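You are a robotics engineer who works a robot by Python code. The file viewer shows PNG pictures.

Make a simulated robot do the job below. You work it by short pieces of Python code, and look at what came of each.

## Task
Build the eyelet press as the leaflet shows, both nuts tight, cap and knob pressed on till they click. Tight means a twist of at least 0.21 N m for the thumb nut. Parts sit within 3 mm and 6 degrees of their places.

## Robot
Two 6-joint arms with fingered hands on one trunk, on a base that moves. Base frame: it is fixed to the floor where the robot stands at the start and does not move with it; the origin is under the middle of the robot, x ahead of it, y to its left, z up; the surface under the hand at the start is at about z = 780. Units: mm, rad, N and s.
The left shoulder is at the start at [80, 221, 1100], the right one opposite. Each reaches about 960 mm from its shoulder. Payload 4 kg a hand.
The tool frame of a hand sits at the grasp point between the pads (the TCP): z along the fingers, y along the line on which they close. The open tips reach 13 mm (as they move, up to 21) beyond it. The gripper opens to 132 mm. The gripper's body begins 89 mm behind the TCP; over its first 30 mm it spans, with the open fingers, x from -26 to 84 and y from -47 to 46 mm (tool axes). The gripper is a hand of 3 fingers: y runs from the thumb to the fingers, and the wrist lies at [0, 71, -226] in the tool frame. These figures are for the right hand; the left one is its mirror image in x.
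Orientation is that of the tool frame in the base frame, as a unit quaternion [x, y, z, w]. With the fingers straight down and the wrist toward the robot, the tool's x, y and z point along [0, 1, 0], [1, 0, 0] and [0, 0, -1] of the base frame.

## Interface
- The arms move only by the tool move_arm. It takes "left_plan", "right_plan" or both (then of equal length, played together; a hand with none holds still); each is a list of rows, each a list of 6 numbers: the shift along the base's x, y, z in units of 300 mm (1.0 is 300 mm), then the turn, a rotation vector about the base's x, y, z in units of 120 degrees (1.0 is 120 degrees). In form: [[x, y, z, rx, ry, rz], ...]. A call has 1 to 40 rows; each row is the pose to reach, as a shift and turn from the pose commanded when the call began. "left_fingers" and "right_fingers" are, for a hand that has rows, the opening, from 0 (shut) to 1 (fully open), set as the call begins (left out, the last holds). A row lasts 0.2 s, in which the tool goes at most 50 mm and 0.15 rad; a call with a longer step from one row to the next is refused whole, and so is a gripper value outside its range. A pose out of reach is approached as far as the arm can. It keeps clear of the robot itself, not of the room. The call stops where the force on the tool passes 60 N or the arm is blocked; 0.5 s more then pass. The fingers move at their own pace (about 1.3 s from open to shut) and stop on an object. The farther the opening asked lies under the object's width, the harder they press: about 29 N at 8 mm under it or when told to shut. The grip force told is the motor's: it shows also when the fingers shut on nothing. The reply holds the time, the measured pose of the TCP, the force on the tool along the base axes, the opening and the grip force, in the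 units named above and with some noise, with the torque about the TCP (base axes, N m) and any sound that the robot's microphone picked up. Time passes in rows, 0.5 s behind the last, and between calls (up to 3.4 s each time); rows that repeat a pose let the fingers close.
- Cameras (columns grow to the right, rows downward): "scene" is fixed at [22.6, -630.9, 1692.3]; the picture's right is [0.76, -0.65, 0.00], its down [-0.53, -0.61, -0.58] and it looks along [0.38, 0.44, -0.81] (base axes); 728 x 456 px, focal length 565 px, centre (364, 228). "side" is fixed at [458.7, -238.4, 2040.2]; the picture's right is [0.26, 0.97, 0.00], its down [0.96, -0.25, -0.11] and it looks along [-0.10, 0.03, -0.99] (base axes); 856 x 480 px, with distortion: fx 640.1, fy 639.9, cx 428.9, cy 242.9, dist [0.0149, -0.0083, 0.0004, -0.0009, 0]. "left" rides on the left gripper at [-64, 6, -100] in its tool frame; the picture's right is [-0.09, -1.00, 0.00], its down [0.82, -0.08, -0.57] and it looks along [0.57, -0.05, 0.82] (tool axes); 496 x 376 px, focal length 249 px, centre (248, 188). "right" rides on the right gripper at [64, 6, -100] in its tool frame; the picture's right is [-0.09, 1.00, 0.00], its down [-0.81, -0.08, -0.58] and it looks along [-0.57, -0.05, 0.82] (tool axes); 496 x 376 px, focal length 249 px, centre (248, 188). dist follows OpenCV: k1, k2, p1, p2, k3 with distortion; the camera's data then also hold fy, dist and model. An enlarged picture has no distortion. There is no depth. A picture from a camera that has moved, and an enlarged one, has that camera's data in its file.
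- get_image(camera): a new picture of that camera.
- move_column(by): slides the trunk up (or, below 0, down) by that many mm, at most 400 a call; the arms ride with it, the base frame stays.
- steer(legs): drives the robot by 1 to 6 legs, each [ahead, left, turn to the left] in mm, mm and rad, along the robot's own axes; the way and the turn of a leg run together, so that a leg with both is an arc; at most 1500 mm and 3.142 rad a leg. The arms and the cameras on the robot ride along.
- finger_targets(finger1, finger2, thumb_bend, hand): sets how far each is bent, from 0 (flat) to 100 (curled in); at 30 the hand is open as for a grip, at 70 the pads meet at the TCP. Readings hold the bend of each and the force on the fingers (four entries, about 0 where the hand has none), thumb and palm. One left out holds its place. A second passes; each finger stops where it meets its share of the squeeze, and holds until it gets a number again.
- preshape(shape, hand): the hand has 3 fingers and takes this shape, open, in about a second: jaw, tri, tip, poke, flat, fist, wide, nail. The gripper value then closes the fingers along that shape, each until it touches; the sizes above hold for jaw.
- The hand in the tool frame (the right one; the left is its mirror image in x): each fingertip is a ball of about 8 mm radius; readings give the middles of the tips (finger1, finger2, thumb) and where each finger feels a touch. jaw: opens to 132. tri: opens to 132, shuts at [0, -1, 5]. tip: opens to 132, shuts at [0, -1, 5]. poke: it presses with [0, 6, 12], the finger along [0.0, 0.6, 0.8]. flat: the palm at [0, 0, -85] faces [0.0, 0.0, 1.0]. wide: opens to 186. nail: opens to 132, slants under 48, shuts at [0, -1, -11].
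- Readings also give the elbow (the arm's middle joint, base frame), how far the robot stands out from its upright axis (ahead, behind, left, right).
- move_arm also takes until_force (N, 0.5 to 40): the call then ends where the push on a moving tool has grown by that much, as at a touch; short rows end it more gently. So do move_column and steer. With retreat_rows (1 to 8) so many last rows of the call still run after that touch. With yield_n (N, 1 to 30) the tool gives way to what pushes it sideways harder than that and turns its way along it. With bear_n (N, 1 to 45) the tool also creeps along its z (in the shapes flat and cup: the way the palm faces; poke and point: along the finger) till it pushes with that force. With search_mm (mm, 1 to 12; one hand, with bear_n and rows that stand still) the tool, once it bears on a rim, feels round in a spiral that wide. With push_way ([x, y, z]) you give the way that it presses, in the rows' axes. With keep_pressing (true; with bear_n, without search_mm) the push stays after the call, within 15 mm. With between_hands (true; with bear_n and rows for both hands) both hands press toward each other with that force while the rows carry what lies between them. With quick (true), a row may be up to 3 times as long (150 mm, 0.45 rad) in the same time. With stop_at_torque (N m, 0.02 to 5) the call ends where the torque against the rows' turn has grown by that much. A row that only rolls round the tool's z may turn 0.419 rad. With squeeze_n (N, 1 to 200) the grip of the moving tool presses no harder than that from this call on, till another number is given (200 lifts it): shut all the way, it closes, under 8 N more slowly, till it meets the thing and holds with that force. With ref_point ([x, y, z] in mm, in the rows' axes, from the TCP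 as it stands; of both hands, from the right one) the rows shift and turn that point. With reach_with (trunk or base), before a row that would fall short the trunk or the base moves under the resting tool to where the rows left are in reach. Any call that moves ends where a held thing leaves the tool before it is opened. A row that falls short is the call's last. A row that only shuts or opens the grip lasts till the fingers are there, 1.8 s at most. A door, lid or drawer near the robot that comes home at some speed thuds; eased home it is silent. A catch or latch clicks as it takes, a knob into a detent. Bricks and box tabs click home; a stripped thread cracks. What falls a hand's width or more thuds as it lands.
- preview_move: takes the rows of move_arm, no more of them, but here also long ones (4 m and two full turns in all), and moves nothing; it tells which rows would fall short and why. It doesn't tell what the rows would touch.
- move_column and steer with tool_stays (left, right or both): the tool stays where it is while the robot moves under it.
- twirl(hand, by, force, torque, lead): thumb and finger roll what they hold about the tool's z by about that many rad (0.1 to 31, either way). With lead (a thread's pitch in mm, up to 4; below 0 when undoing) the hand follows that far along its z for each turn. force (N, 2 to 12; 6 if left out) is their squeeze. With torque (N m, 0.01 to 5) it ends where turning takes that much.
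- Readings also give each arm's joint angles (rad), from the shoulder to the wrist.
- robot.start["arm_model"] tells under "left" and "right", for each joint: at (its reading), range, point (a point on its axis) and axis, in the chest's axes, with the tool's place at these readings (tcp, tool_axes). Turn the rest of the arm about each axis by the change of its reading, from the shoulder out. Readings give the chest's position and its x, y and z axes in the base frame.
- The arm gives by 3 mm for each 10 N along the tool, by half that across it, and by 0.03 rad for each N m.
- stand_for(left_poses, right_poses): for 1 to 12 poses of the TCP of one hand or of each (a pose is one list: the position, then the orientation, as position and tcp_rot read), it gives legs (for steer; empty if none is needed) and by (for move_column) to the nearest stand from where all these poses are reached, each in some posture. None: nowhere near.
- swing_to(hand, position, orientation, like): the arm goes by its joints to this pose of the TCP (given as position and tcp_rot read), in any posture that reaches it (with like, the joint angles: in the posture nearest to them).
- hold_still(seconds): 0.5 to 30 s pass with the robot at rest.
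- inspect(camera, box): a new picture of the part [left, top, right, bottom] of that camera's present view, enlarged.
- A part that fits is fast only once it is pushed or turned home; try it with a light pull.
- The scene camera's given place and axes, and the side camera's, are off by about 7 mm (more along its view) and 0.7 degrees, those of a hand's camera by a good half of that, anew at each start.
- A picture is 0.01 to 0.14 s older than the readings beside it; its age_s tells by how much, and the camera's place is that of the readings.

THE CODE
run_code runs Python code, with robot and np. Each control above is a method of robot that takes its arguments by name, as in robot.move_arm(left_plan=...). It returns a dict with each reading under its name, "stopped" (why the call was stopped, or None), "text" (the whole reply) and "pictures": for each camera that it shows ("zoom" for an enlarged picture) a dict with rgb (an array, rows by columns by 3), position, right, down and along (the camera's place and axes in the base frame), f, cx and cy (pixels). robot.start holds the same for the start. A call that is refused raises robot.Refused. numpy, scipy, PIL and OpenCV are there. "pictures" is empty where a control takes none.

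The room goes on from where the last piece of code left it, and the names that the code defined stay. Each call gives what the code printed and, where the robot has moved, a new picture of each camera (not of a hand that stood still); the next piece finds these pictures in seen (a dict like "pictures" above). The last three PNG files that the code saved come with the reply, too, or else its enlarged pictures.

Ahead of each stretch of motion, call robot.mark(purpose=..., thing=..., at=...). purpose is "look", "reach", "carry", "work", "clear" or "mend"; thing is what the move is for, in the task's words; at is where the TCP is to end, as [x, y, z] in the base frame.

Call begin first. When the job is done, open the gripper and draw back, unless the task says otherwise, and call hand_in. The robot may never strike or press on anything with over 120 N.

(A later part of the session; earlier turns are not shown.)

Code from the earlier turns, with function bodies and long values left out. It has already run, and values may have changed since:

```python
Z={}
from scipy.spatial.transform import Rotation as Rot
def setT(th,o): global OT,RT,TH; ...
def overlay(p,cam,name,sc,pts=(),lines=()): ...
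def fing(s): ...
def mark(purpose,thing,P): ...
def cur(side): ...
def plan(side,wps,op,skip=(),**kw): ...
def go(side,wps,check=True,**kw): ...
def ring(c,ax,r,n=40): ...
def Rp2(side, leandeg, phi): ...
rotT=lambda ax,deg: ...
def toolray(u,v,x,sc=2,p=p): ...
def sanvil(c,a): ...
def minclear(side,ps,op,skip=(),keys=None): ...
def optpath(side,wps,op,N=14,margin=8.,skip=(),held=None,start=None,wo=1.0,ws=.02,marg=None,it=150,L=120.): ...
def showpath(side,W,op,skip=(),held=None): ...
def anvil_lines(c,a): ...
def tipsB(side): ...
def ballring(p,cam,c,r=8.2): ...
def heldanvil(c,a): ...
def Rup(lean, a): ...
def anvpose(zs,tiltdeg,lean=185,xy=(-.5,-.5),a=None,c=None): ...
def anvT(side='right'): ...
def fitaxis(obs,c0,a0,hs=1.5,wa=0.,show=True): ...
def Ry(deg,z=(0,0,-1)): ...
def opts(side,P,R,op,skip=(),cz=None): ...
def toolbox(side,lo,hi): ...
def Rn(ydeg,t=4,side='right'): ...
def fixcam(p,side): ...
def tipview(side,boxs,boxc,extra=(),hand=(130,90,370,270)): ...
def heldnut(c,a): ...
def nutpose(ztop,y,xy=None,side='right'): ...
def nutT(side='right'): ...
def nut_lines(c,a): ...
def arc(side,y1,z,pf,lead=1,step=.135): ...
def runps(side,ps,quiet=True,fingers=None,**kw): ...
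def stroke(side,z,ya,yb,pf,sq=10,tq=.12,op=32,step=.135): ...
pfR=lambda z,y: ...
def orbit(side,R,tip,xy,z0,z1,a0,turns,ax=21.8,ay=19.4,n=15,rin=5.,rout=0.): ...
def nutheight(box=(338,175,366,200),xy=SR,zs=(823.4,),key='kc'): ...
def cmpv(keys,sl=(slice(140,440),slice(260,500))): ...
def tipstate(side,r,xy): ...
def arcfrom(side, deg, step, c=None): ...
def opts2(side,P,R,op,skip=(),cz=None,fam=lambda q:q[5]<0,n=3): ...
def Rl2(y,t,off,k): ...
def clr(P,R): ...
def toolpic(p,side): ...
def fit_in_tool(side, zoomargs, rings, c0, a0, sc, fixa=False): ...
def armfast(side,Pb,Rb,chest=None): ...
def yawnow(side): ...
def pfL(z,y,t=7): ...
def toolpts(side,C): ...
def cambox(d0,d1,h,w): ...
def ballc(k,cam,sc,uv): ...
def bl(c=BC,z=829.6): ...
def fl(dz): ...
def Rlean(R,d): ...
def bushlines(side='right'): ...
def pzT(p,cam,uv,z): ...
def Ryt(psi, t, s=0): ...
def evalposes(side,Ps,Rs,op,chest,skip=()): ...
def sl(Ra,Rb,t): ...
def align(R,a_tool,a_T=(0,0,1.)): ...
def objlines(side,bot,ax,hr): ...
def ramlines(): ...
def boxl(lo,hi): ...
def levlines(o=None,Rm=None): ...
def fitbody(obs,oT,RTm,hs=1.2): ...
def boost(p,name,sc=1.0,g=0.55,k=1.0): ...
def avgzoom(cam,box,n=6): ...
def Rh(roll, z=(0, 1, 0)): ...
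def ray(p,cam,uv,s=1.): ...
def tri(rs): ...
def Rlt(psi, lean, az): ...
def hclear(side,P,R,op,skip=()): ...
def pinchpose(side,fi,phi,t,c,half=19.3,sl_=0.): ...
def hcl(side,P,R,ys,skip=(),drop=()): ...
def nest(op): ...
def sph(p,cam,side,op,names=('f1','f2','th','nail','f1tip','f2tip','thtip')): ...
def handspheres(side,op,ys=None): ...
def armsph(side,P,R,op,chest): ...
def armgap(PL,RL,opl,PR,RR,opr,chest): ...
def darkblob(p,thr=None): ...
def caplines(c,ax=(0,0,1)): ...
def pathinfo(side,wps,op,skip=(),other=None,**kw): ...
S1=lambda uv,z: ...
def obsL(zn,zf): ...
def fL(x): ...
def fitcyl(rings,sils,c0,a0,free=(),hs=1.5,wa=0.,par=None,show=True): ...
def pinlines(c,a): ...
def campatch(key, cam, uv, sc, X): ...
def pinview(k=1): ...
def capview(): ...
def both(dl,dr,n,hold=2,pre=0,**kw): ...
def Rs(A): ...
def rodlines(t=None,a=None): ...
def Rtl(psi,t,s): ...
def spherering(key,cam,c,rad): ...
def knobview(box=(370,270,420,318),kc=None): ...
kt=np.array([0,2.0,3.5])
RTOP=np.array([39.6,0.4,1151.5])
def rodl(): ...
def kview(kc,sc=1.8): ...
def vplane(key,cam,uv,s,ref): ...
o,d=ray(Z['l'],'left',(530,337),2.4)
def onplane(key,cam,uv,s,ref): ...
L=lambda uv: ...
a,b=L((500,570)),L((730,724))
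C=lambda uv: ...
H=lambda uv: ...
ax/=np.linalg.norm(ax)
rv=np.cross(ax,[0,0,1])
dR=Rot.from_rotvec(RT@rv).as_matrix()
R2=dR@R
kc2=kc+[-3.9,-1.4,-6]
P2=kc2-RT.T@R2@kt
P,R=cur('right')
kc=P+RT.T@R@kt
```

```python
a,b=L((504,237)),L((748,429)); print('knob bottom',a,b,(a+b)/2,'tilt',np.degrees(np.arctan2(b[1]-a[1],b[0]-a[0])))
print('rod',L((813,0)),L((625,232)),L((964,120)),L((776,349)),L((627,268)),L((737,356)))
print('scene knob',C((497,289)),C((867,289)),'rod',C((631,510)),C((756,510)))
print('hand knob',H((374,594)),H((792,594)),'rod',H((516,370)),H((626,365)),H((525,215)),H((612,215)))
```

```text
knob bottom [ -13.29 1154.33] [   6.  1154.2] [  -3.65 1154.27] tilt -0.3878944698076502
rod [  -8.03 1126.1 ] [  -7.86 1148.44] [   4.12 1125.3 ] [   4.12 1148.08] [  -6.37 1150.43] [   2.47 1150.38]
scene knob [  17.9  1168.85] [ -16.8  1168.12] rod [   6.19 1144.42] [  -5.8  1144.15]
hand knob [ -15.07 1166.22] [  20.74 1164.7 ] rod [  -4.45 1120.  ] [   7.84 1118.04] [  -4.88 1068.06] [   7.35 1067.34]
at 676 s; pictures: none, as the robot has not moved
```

```python
P,R=cur('right'); P0=P.copy()
mark('carry','knob',P+[1.1,1.7,-20])
r=go('right',[(P+[1.1,1.7,-1.5],R),(P+[1.1,1.7,-12],R)],v=2.5,blend=0.,ease=False,until_force=3.0); fing('right')
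P,R=cur('right'); print(P-P0)
kview(np.array([39.6,0.4,1169.5+P[2]-P0[2]]))
```

```text
t 678.1 stopped: None
right T [  40.27    0.67 1160.65] z [0.027, 0.035, -0.999] y [-0.975, 0.223, -0.019] F [-0.01  0.41 -0.1 ] M [0.04 0.01 0.  ] open 26.2 grip 7.4 q [-0.58  0.16  2.04 -0.61 -1.73 -2.3 ]
  > right_touch: [[8.1, 16.1, 2.8], [-9.4, 15.7, 3.0], [-2.2, -15.0, 4.0]]
  > right joints allow a turn about the tool's z of: [0.524, -0.698]
  > stops so far: 1, the hardest at 61 N
right bend [62.0, 62.0, 62.0] ff [2.7, 3.8, 0.1, 0.0, 6.3, 0.0] tips [[12.2, 20.7, 5.4], [-12.0, 22.7, 5.0], [0.3, -21.3, 4.0]]
[  1.38   2.   -11.4 ]
at 678 s; pictures: scene, right, side, c.png, l.png, h.png
```

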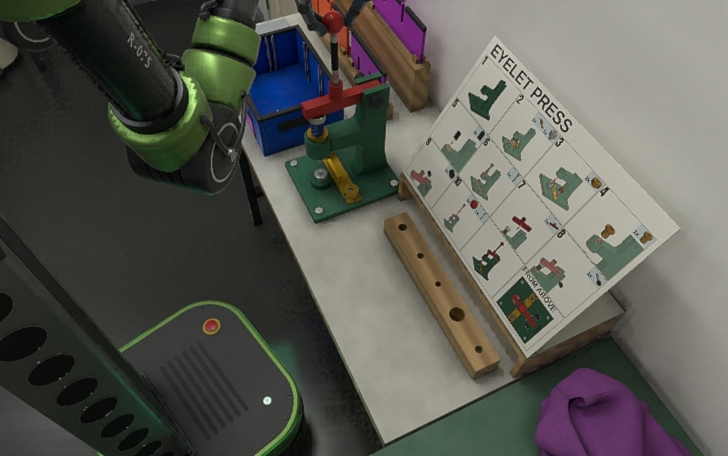

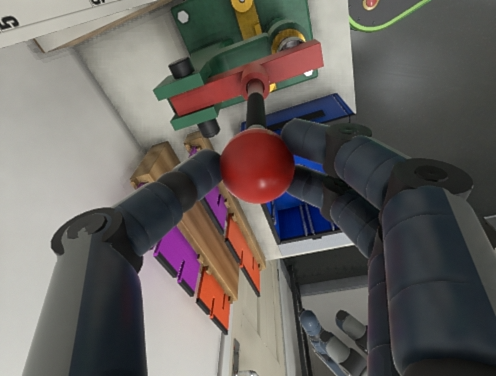

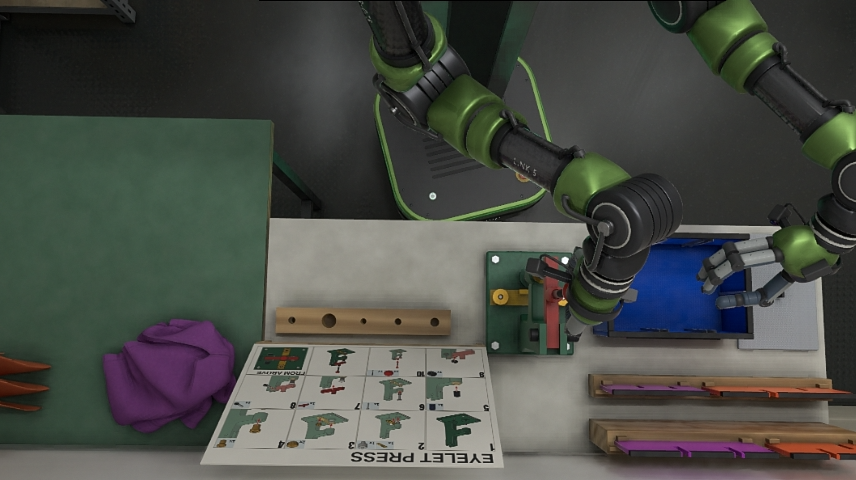

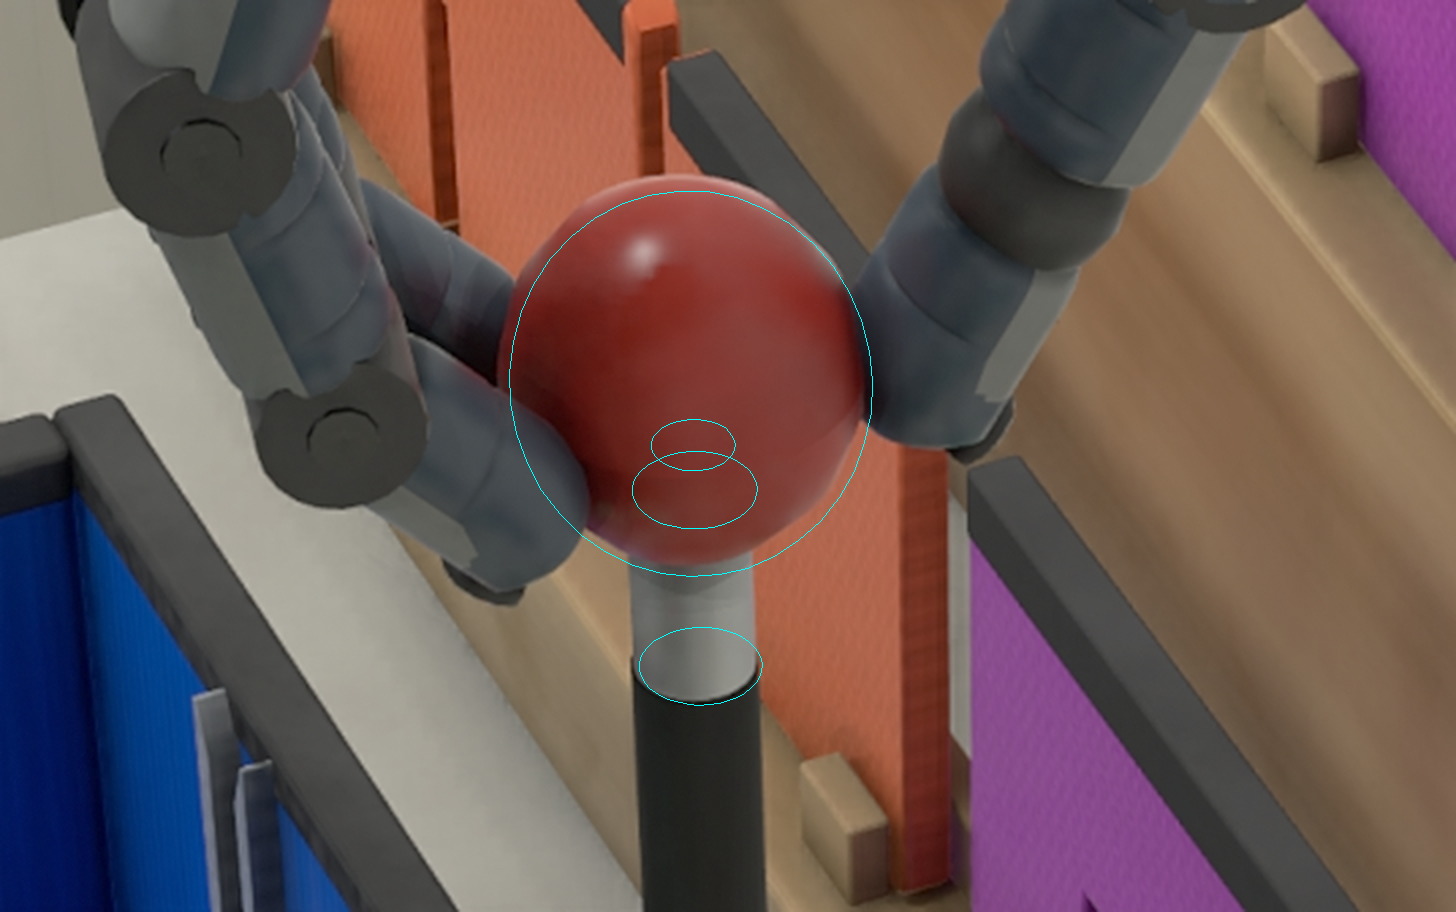

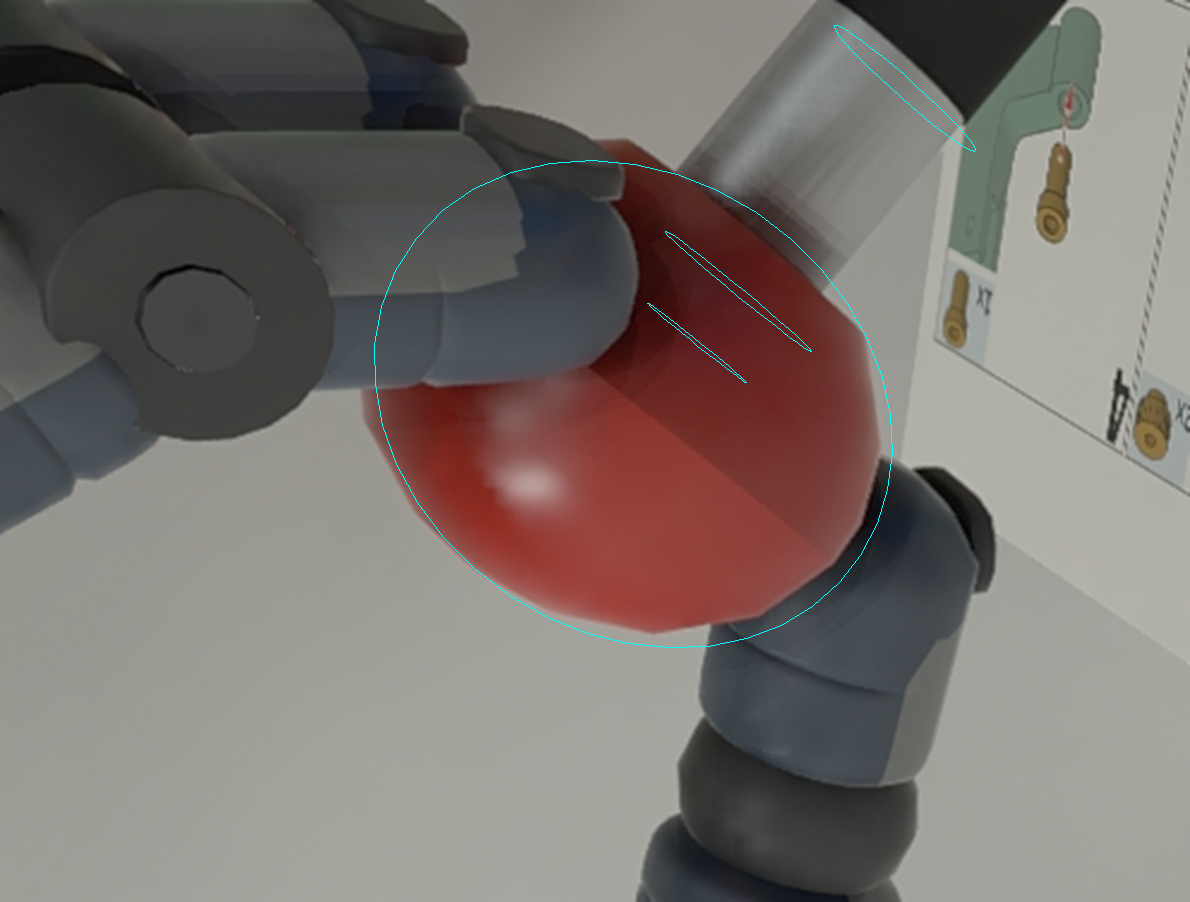

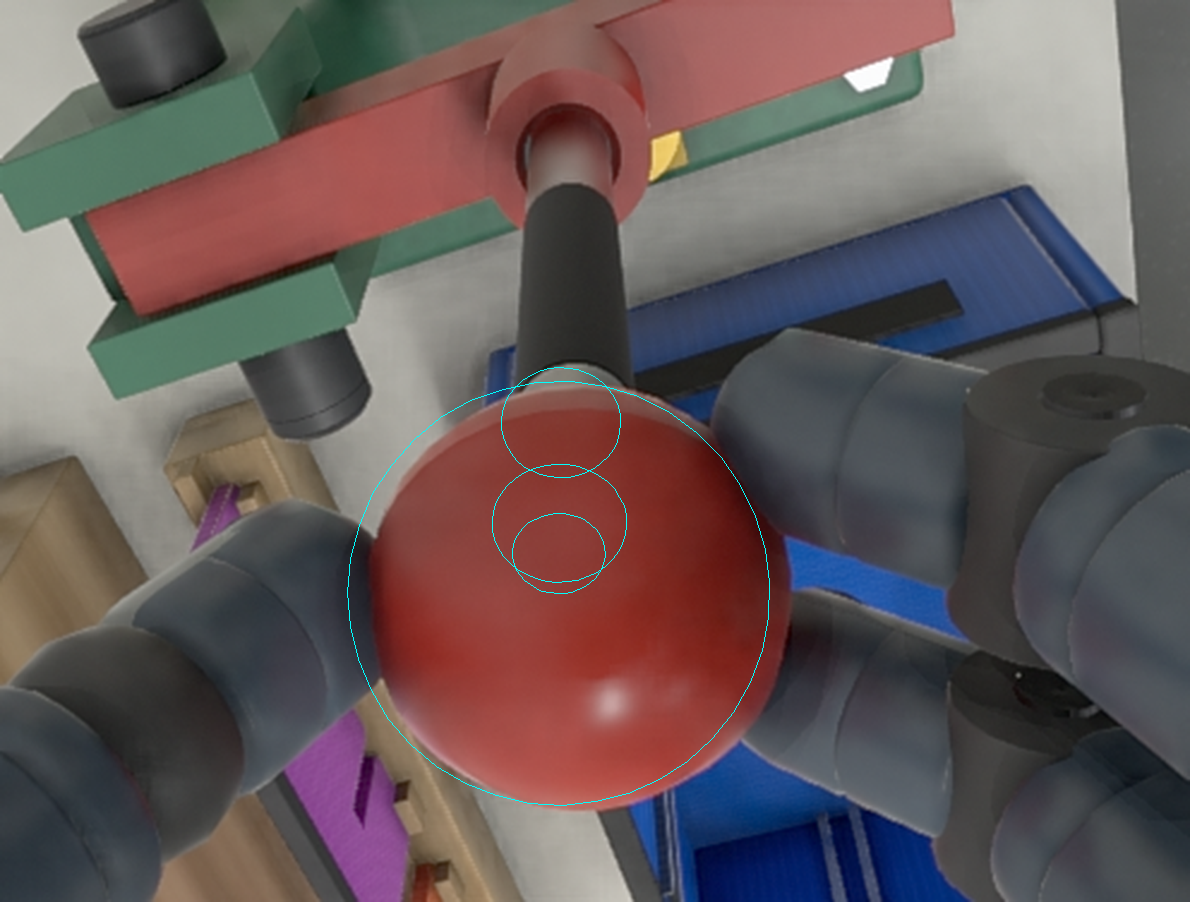

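```python
P,R=cur('right')
mark('work','knob',P+[0,0,-12])
r=go('right',[(P+[0.2,0,-16],R)],fingers=0,squeeze_n=200,v=2.0,blend=0.,ease=False,until_force=6.0); fing('right')
P,R=cur('right'); print(P-P0)
kview(np.array([39.6,0.4,1169.5+P[2]-P0[2]]))
```

```text
t 680.0 stopped: stopped in row 7 (right hand): the force on the tool changed by as much as was asked; the commanded pose now lies on the row's line, as far along as the tool got
right T [  39.31    0.32 1152.14] z [0.023, 0.035, -0.999] y [-0.975, 0.223, -0.014] F [ 0.09 -0.7   0.2 ] M [0.03 0.13 0.01] open 26.8 grip 29.2 q [-0.57  0.15  2.02 -0.6  -1.71 -2.29]
  > right_touch: [[8.4, 15.2, 3.6], [-10.1, 16.0, 3.0], [-1.2, -14.5, 1.5]]
  > right joints allow a turn about the tool's z of: [0.524, -0.698]
  > heard: snap
  > stops so far: 1, the hardest at 61 N
  > stopped in row 7 (right hand): the force on the tool changed by as much as was asked; the commanded pose now lies on the row's line, as far along as the tool got
right bend [63.0, 62.0, 62.0] ff [13.3, 15.5, 0.0, 0.0, 27.4, 0.1] tips [[12.2, 19.8, 5.6], [-11.0, 21.5, 3.7], [0.1, -19.2, 3.0]]
[  0.93   2.2  -18.8 ]
at 680 s; pictures: scene, right, side, c.png, l.png, h.png
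```

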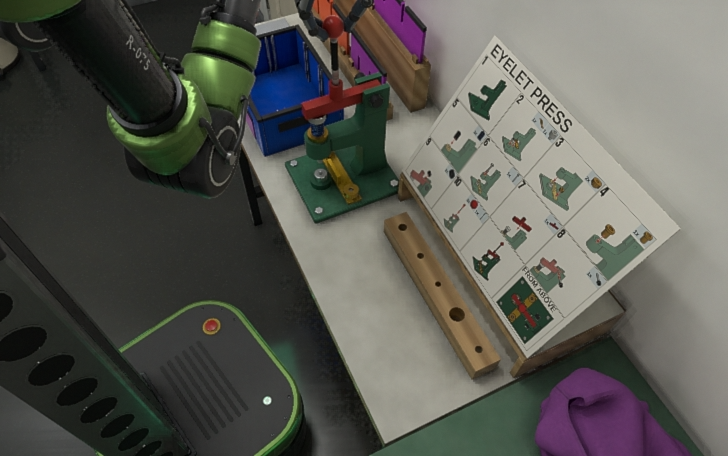

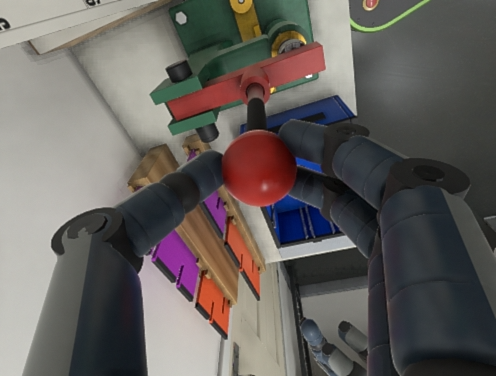

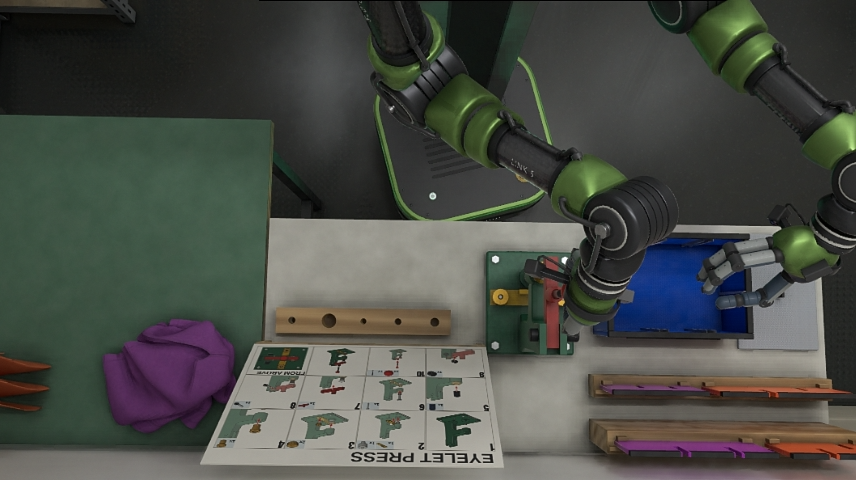

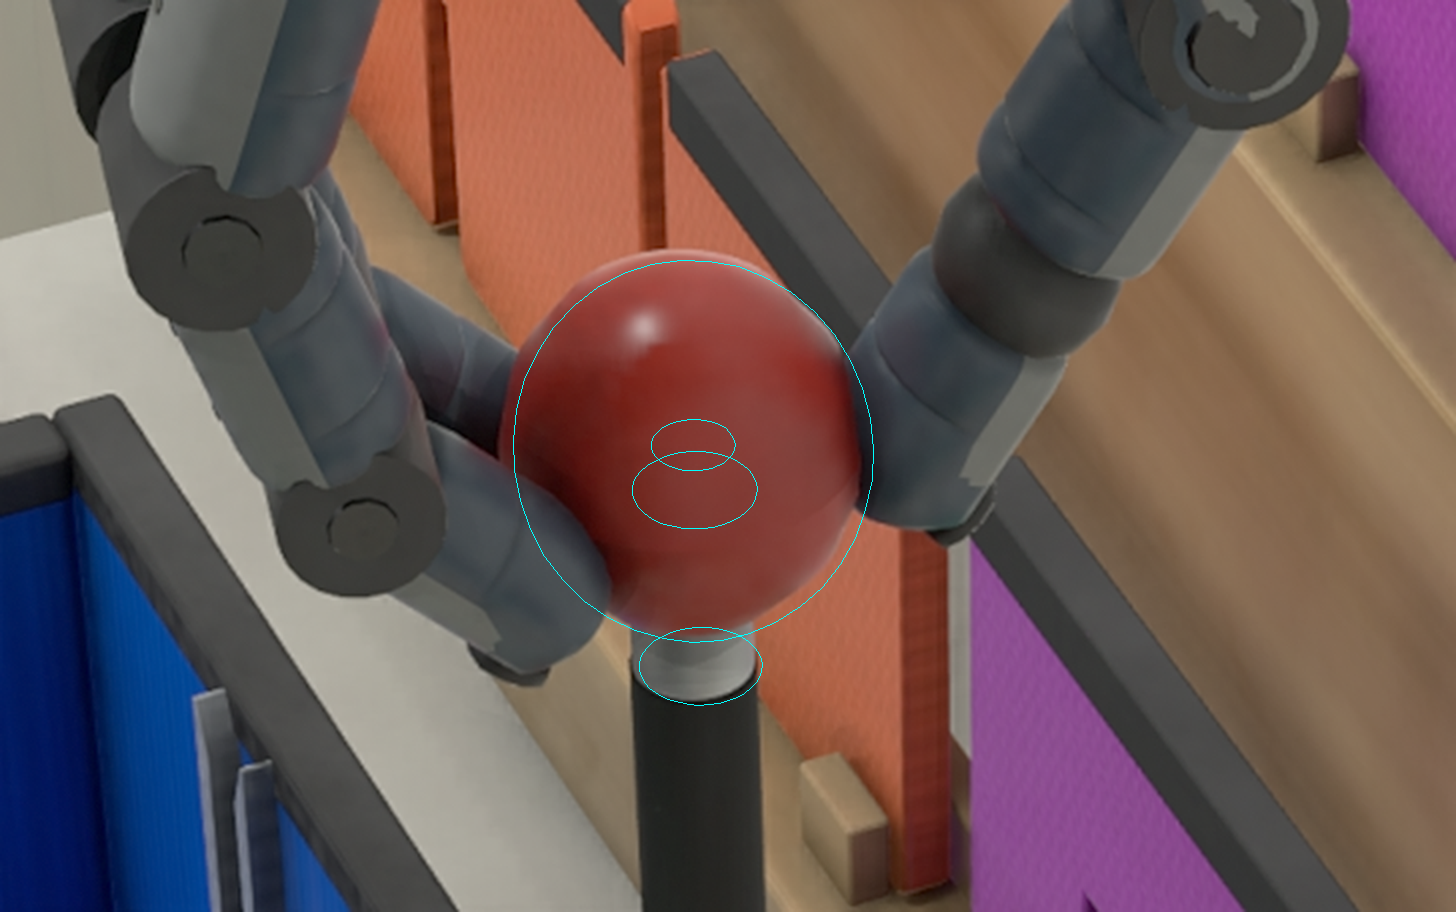

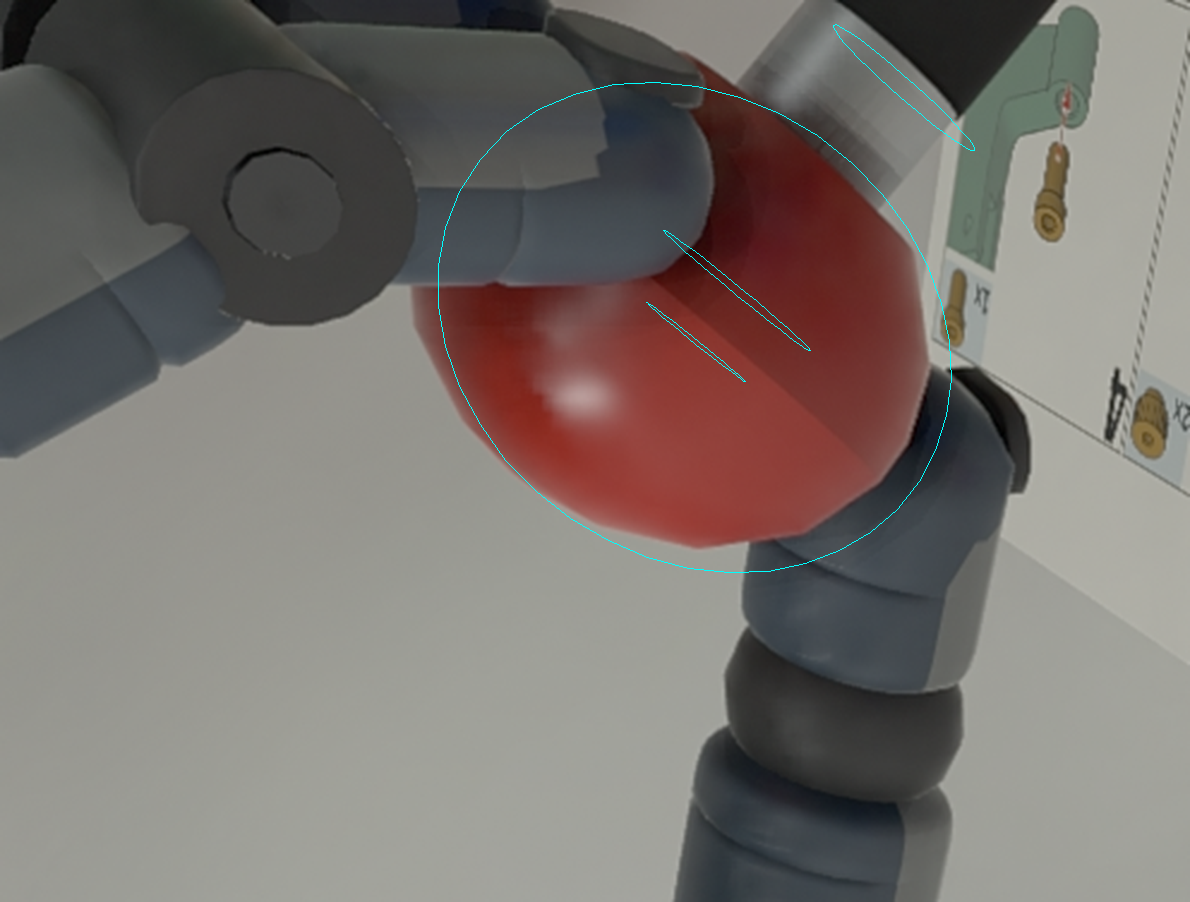

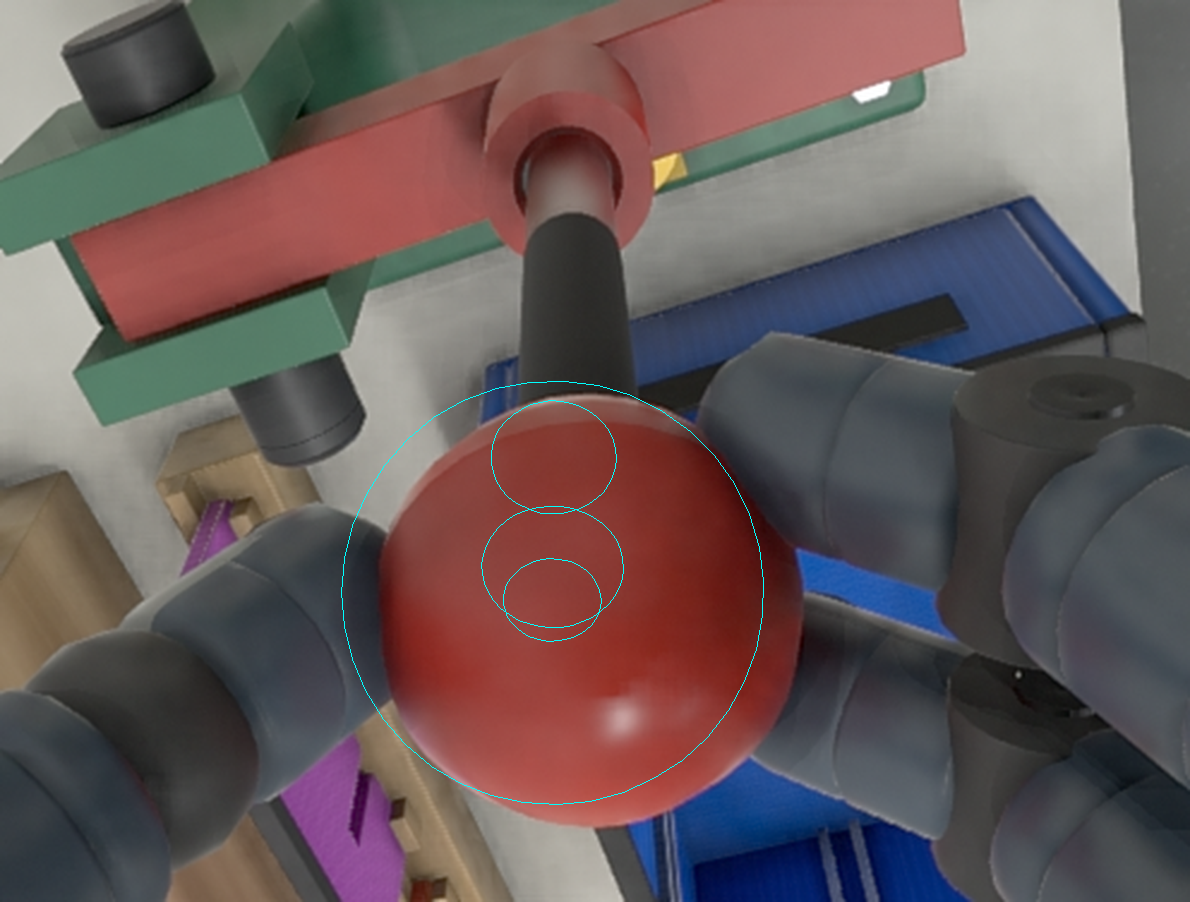

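```python
print('gap knob-sleeve', L((737,78)),L((882,207)),L((808,0)),L((958,117)))
P,R=cur('right'); P1=P.copy()
r=go('right',[(P+[0.2,0,-5],R)],v=1.25,blend=0.,ease=False,until_force=6.0); fing('right')
P,R=cur('right'); print(P-P1)
kview(np.array([39.6,0.4,1150.]))
```

```text
gap knob-sleeve [  -8.5  1134.24] [   3.68 1134.49] [  -8.19 1126.33] [   3.78 1125.41]
t 681.7 stopped: stopped in row 5 (right hand): the force on the tool changed by as much as was asked; the commanded pose now lies on the row's line, as far along as the tool got
right T [  40.3     1.33 1151.69] z [0.024, 0.035, -0.999] y [-0.975, 0.224, -0.016] F [-0.32 -0.71  1.  ] M [0.01 0.09 0.02] open 26.8 grip 29.1 q [-0.58  0.15  2.02 -0.6  -1.71 -2.29]
  > right_touch: [[8.4, 15.4, 4.7], [-9.6, 18.0, 4.4], [-0.7, -13.6, 1.4]]
  > right joints allow a turn about the tool's z of: [0.524, -0.698]
  > stops so far: 1, the hardest at 61 N
  > stopped in row 5 (right hand): the force on the tool changed by as much as was asked; the commanded pose now lies on the row's line, as far along as the tool got
right bend [63.0, 62.0, 62.0] ff [13.0, 15.5, 0.2, 0.0, 27.2, 0.0] tips [[12.2, 19.8, 5.6], [-11.0, 21.5, 3.7], [0.1, -19.2, 3.0]]
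[ 0.99  1.02 -0.44]
at 682 s; pictures: scene, side, c.png, l.png, h.png
```

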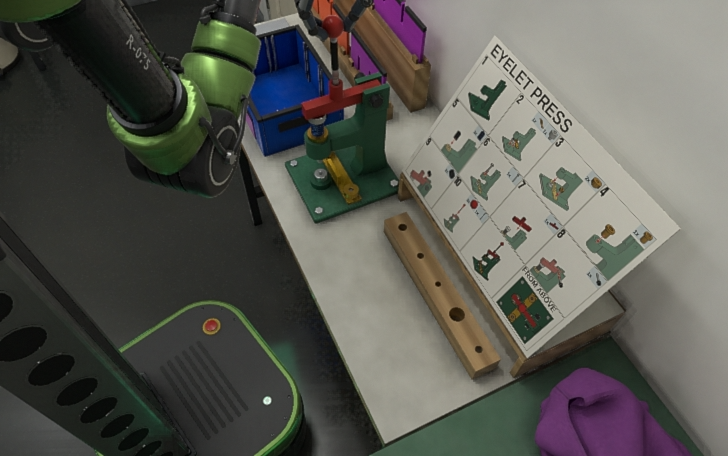

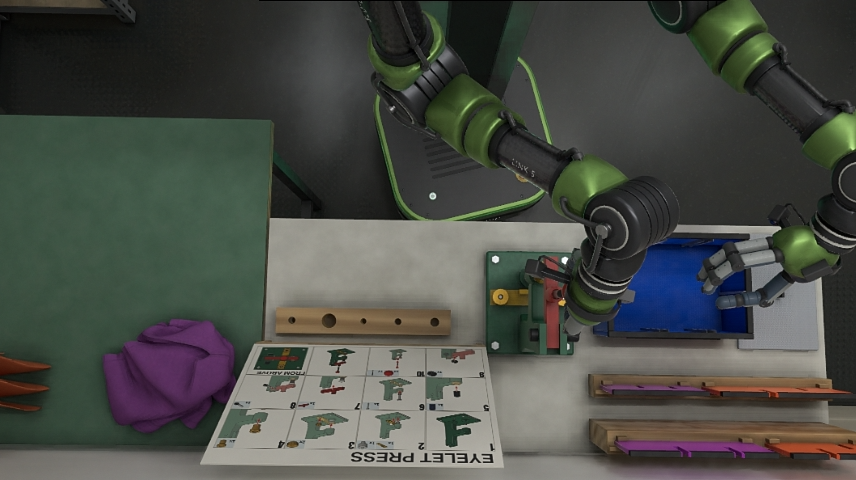

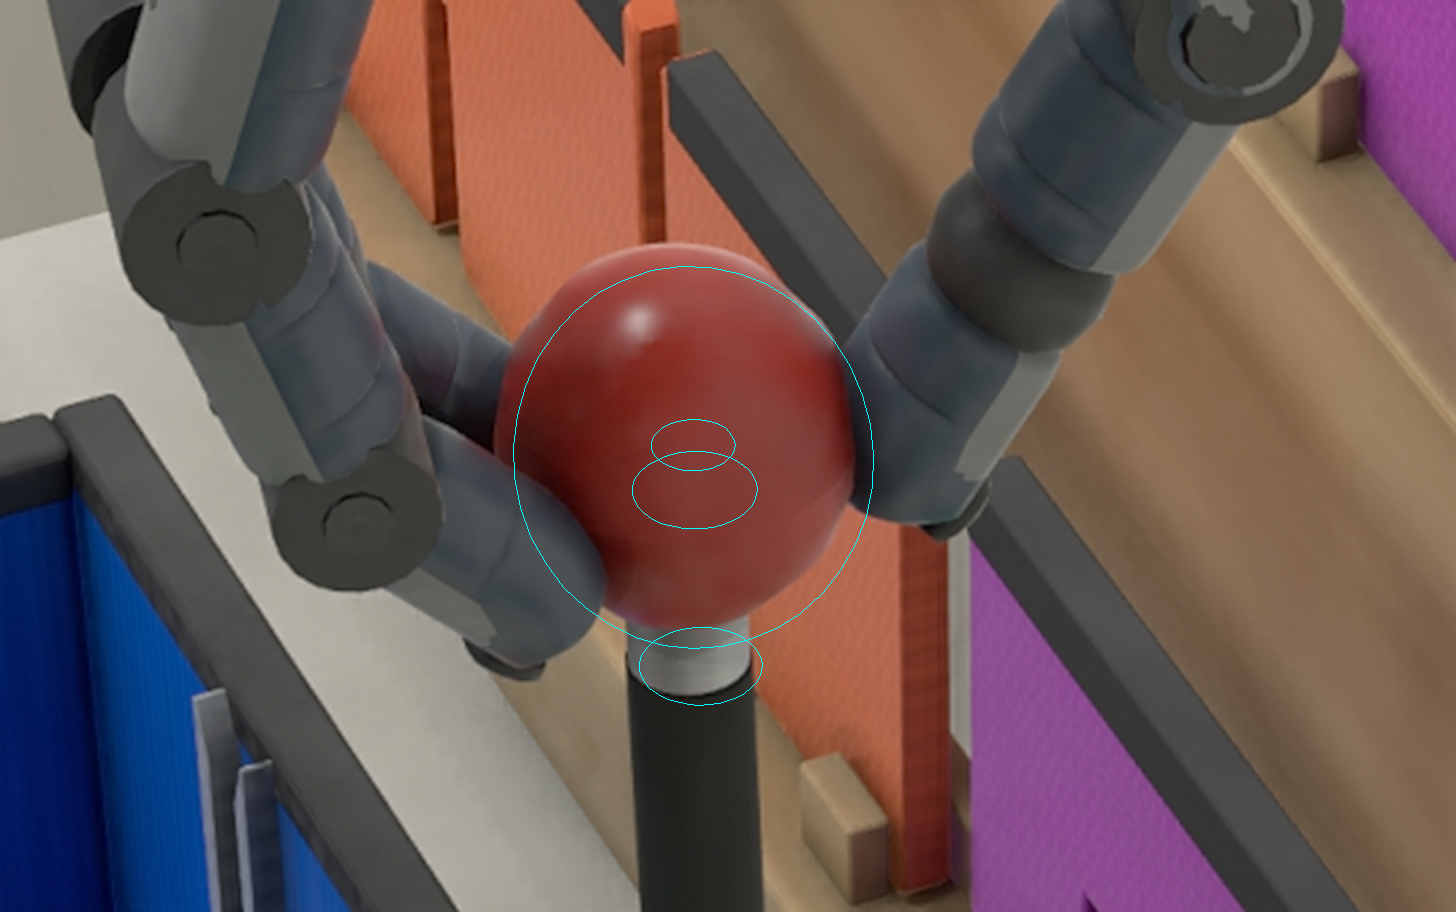

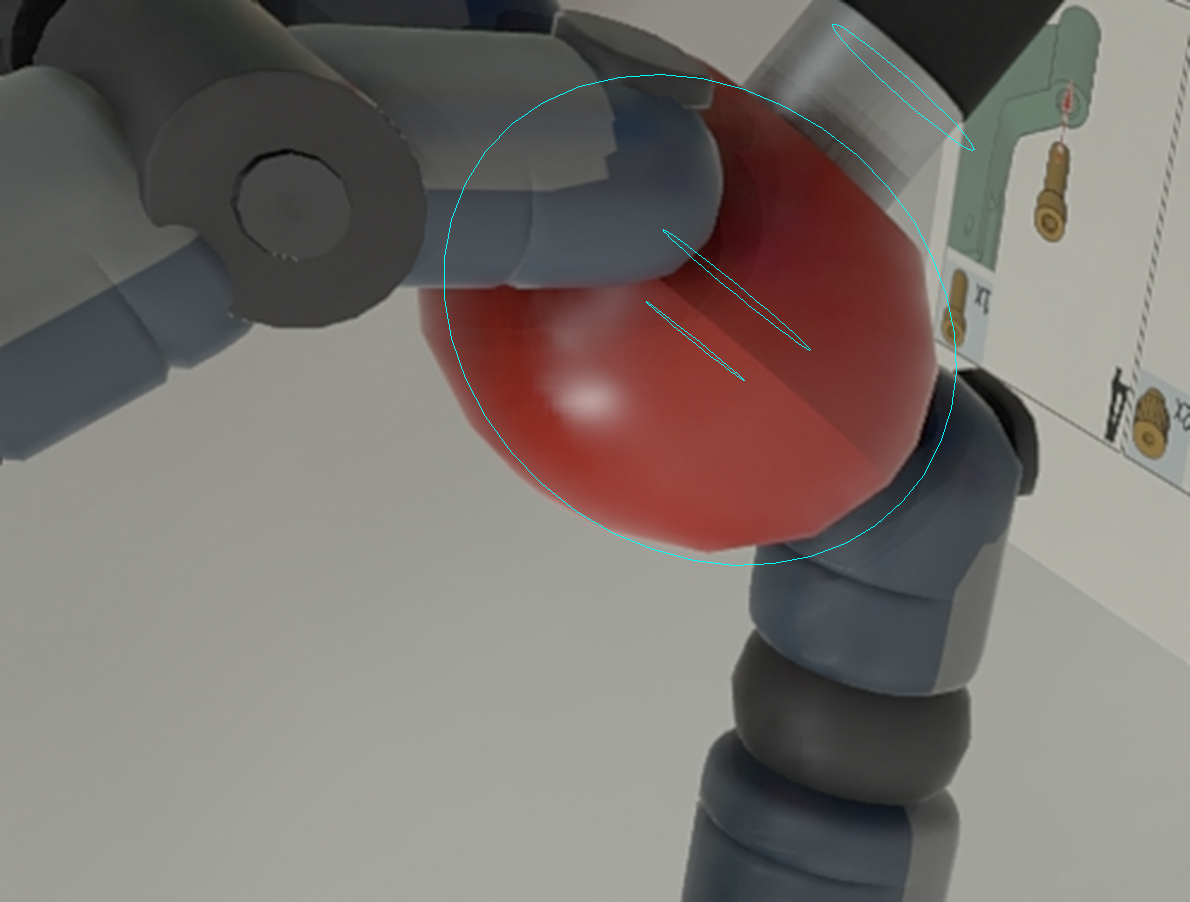

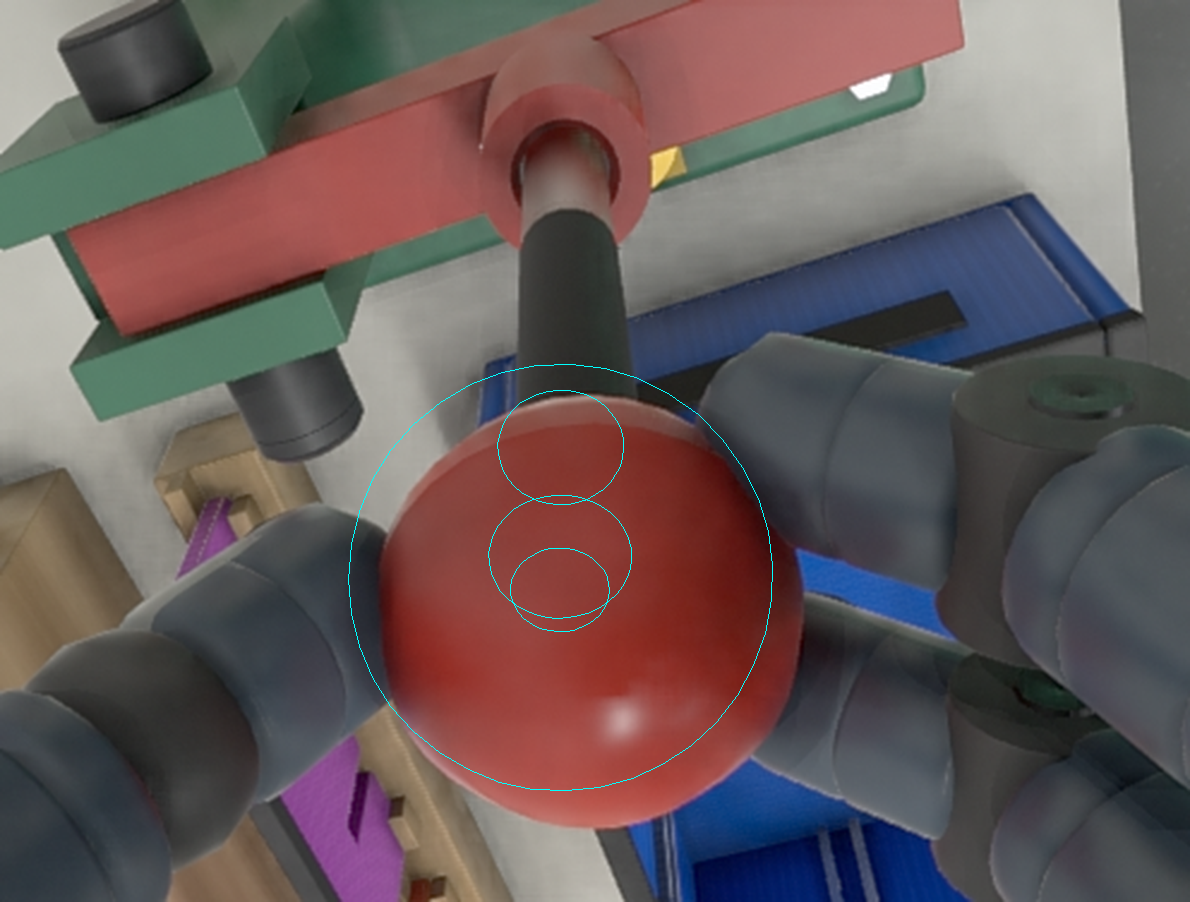

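```python
P,R=cur('right'); P2=P.copy()
mark('work','knob',P+[0,0,4])
r=go('right',[(P+[0,-0.6,4.5],R)],v=1.5,blend=0.,ease=False,until_force=3.5); fing('right')
P,R=cur('right'); print(P-P2)
Z['l']=fixcam(avgzoom('left',(85,45,155,115),5),'left'); q=dict(Z['l']); q['rgb']=(q['rgb']/255)**.7*255; overlay(q,'left','/tmp/l.png',2.4,lines=rodl())
Z['c']=avgzoom('scene',(300,5,375,110),4); q=dict(Z['c']); q['rgb']=(q['rgb']/255)**.7*255; overlay(q,'scene','/tmp/c.png',2,lines=rodl())
```

```text
t 682.9 stopped: None
right T [  38.91    0.46 1154.98] z [0.029, 0.04, -0.999] y [-0.975, 0.223, -0.02] F [-2.15  0.65 -3.1 ] M [ 0.01  0.11 -0.05] open 26.8 grip 29.6 q [-0.58  0.14  2.03 -0.6  -1.71 -2.29]
  > right_touch: [[8.5, 15.6, 4.7], [-9.9, 16.3, 4.1], [-0.8, -14.7, 0.4]]
  > right joints allow a turn about the tool's z of: [0.524, -0.698]
  > stops so far: 1, the hardest at 61 N
right bend [63.0, 62.0, 62.0] ff [13.1, 15.6, 0.0, 0.0, 27.3, 0.2] tips [[12.2, 19.8, 5.6], [-11.0, 21.5, 3.7], [0.1, -19.2, 3.0]]
[-0.48 -0.69  4.08]
at 683 s; pictures: scene, right, side, l.png, c.png
```

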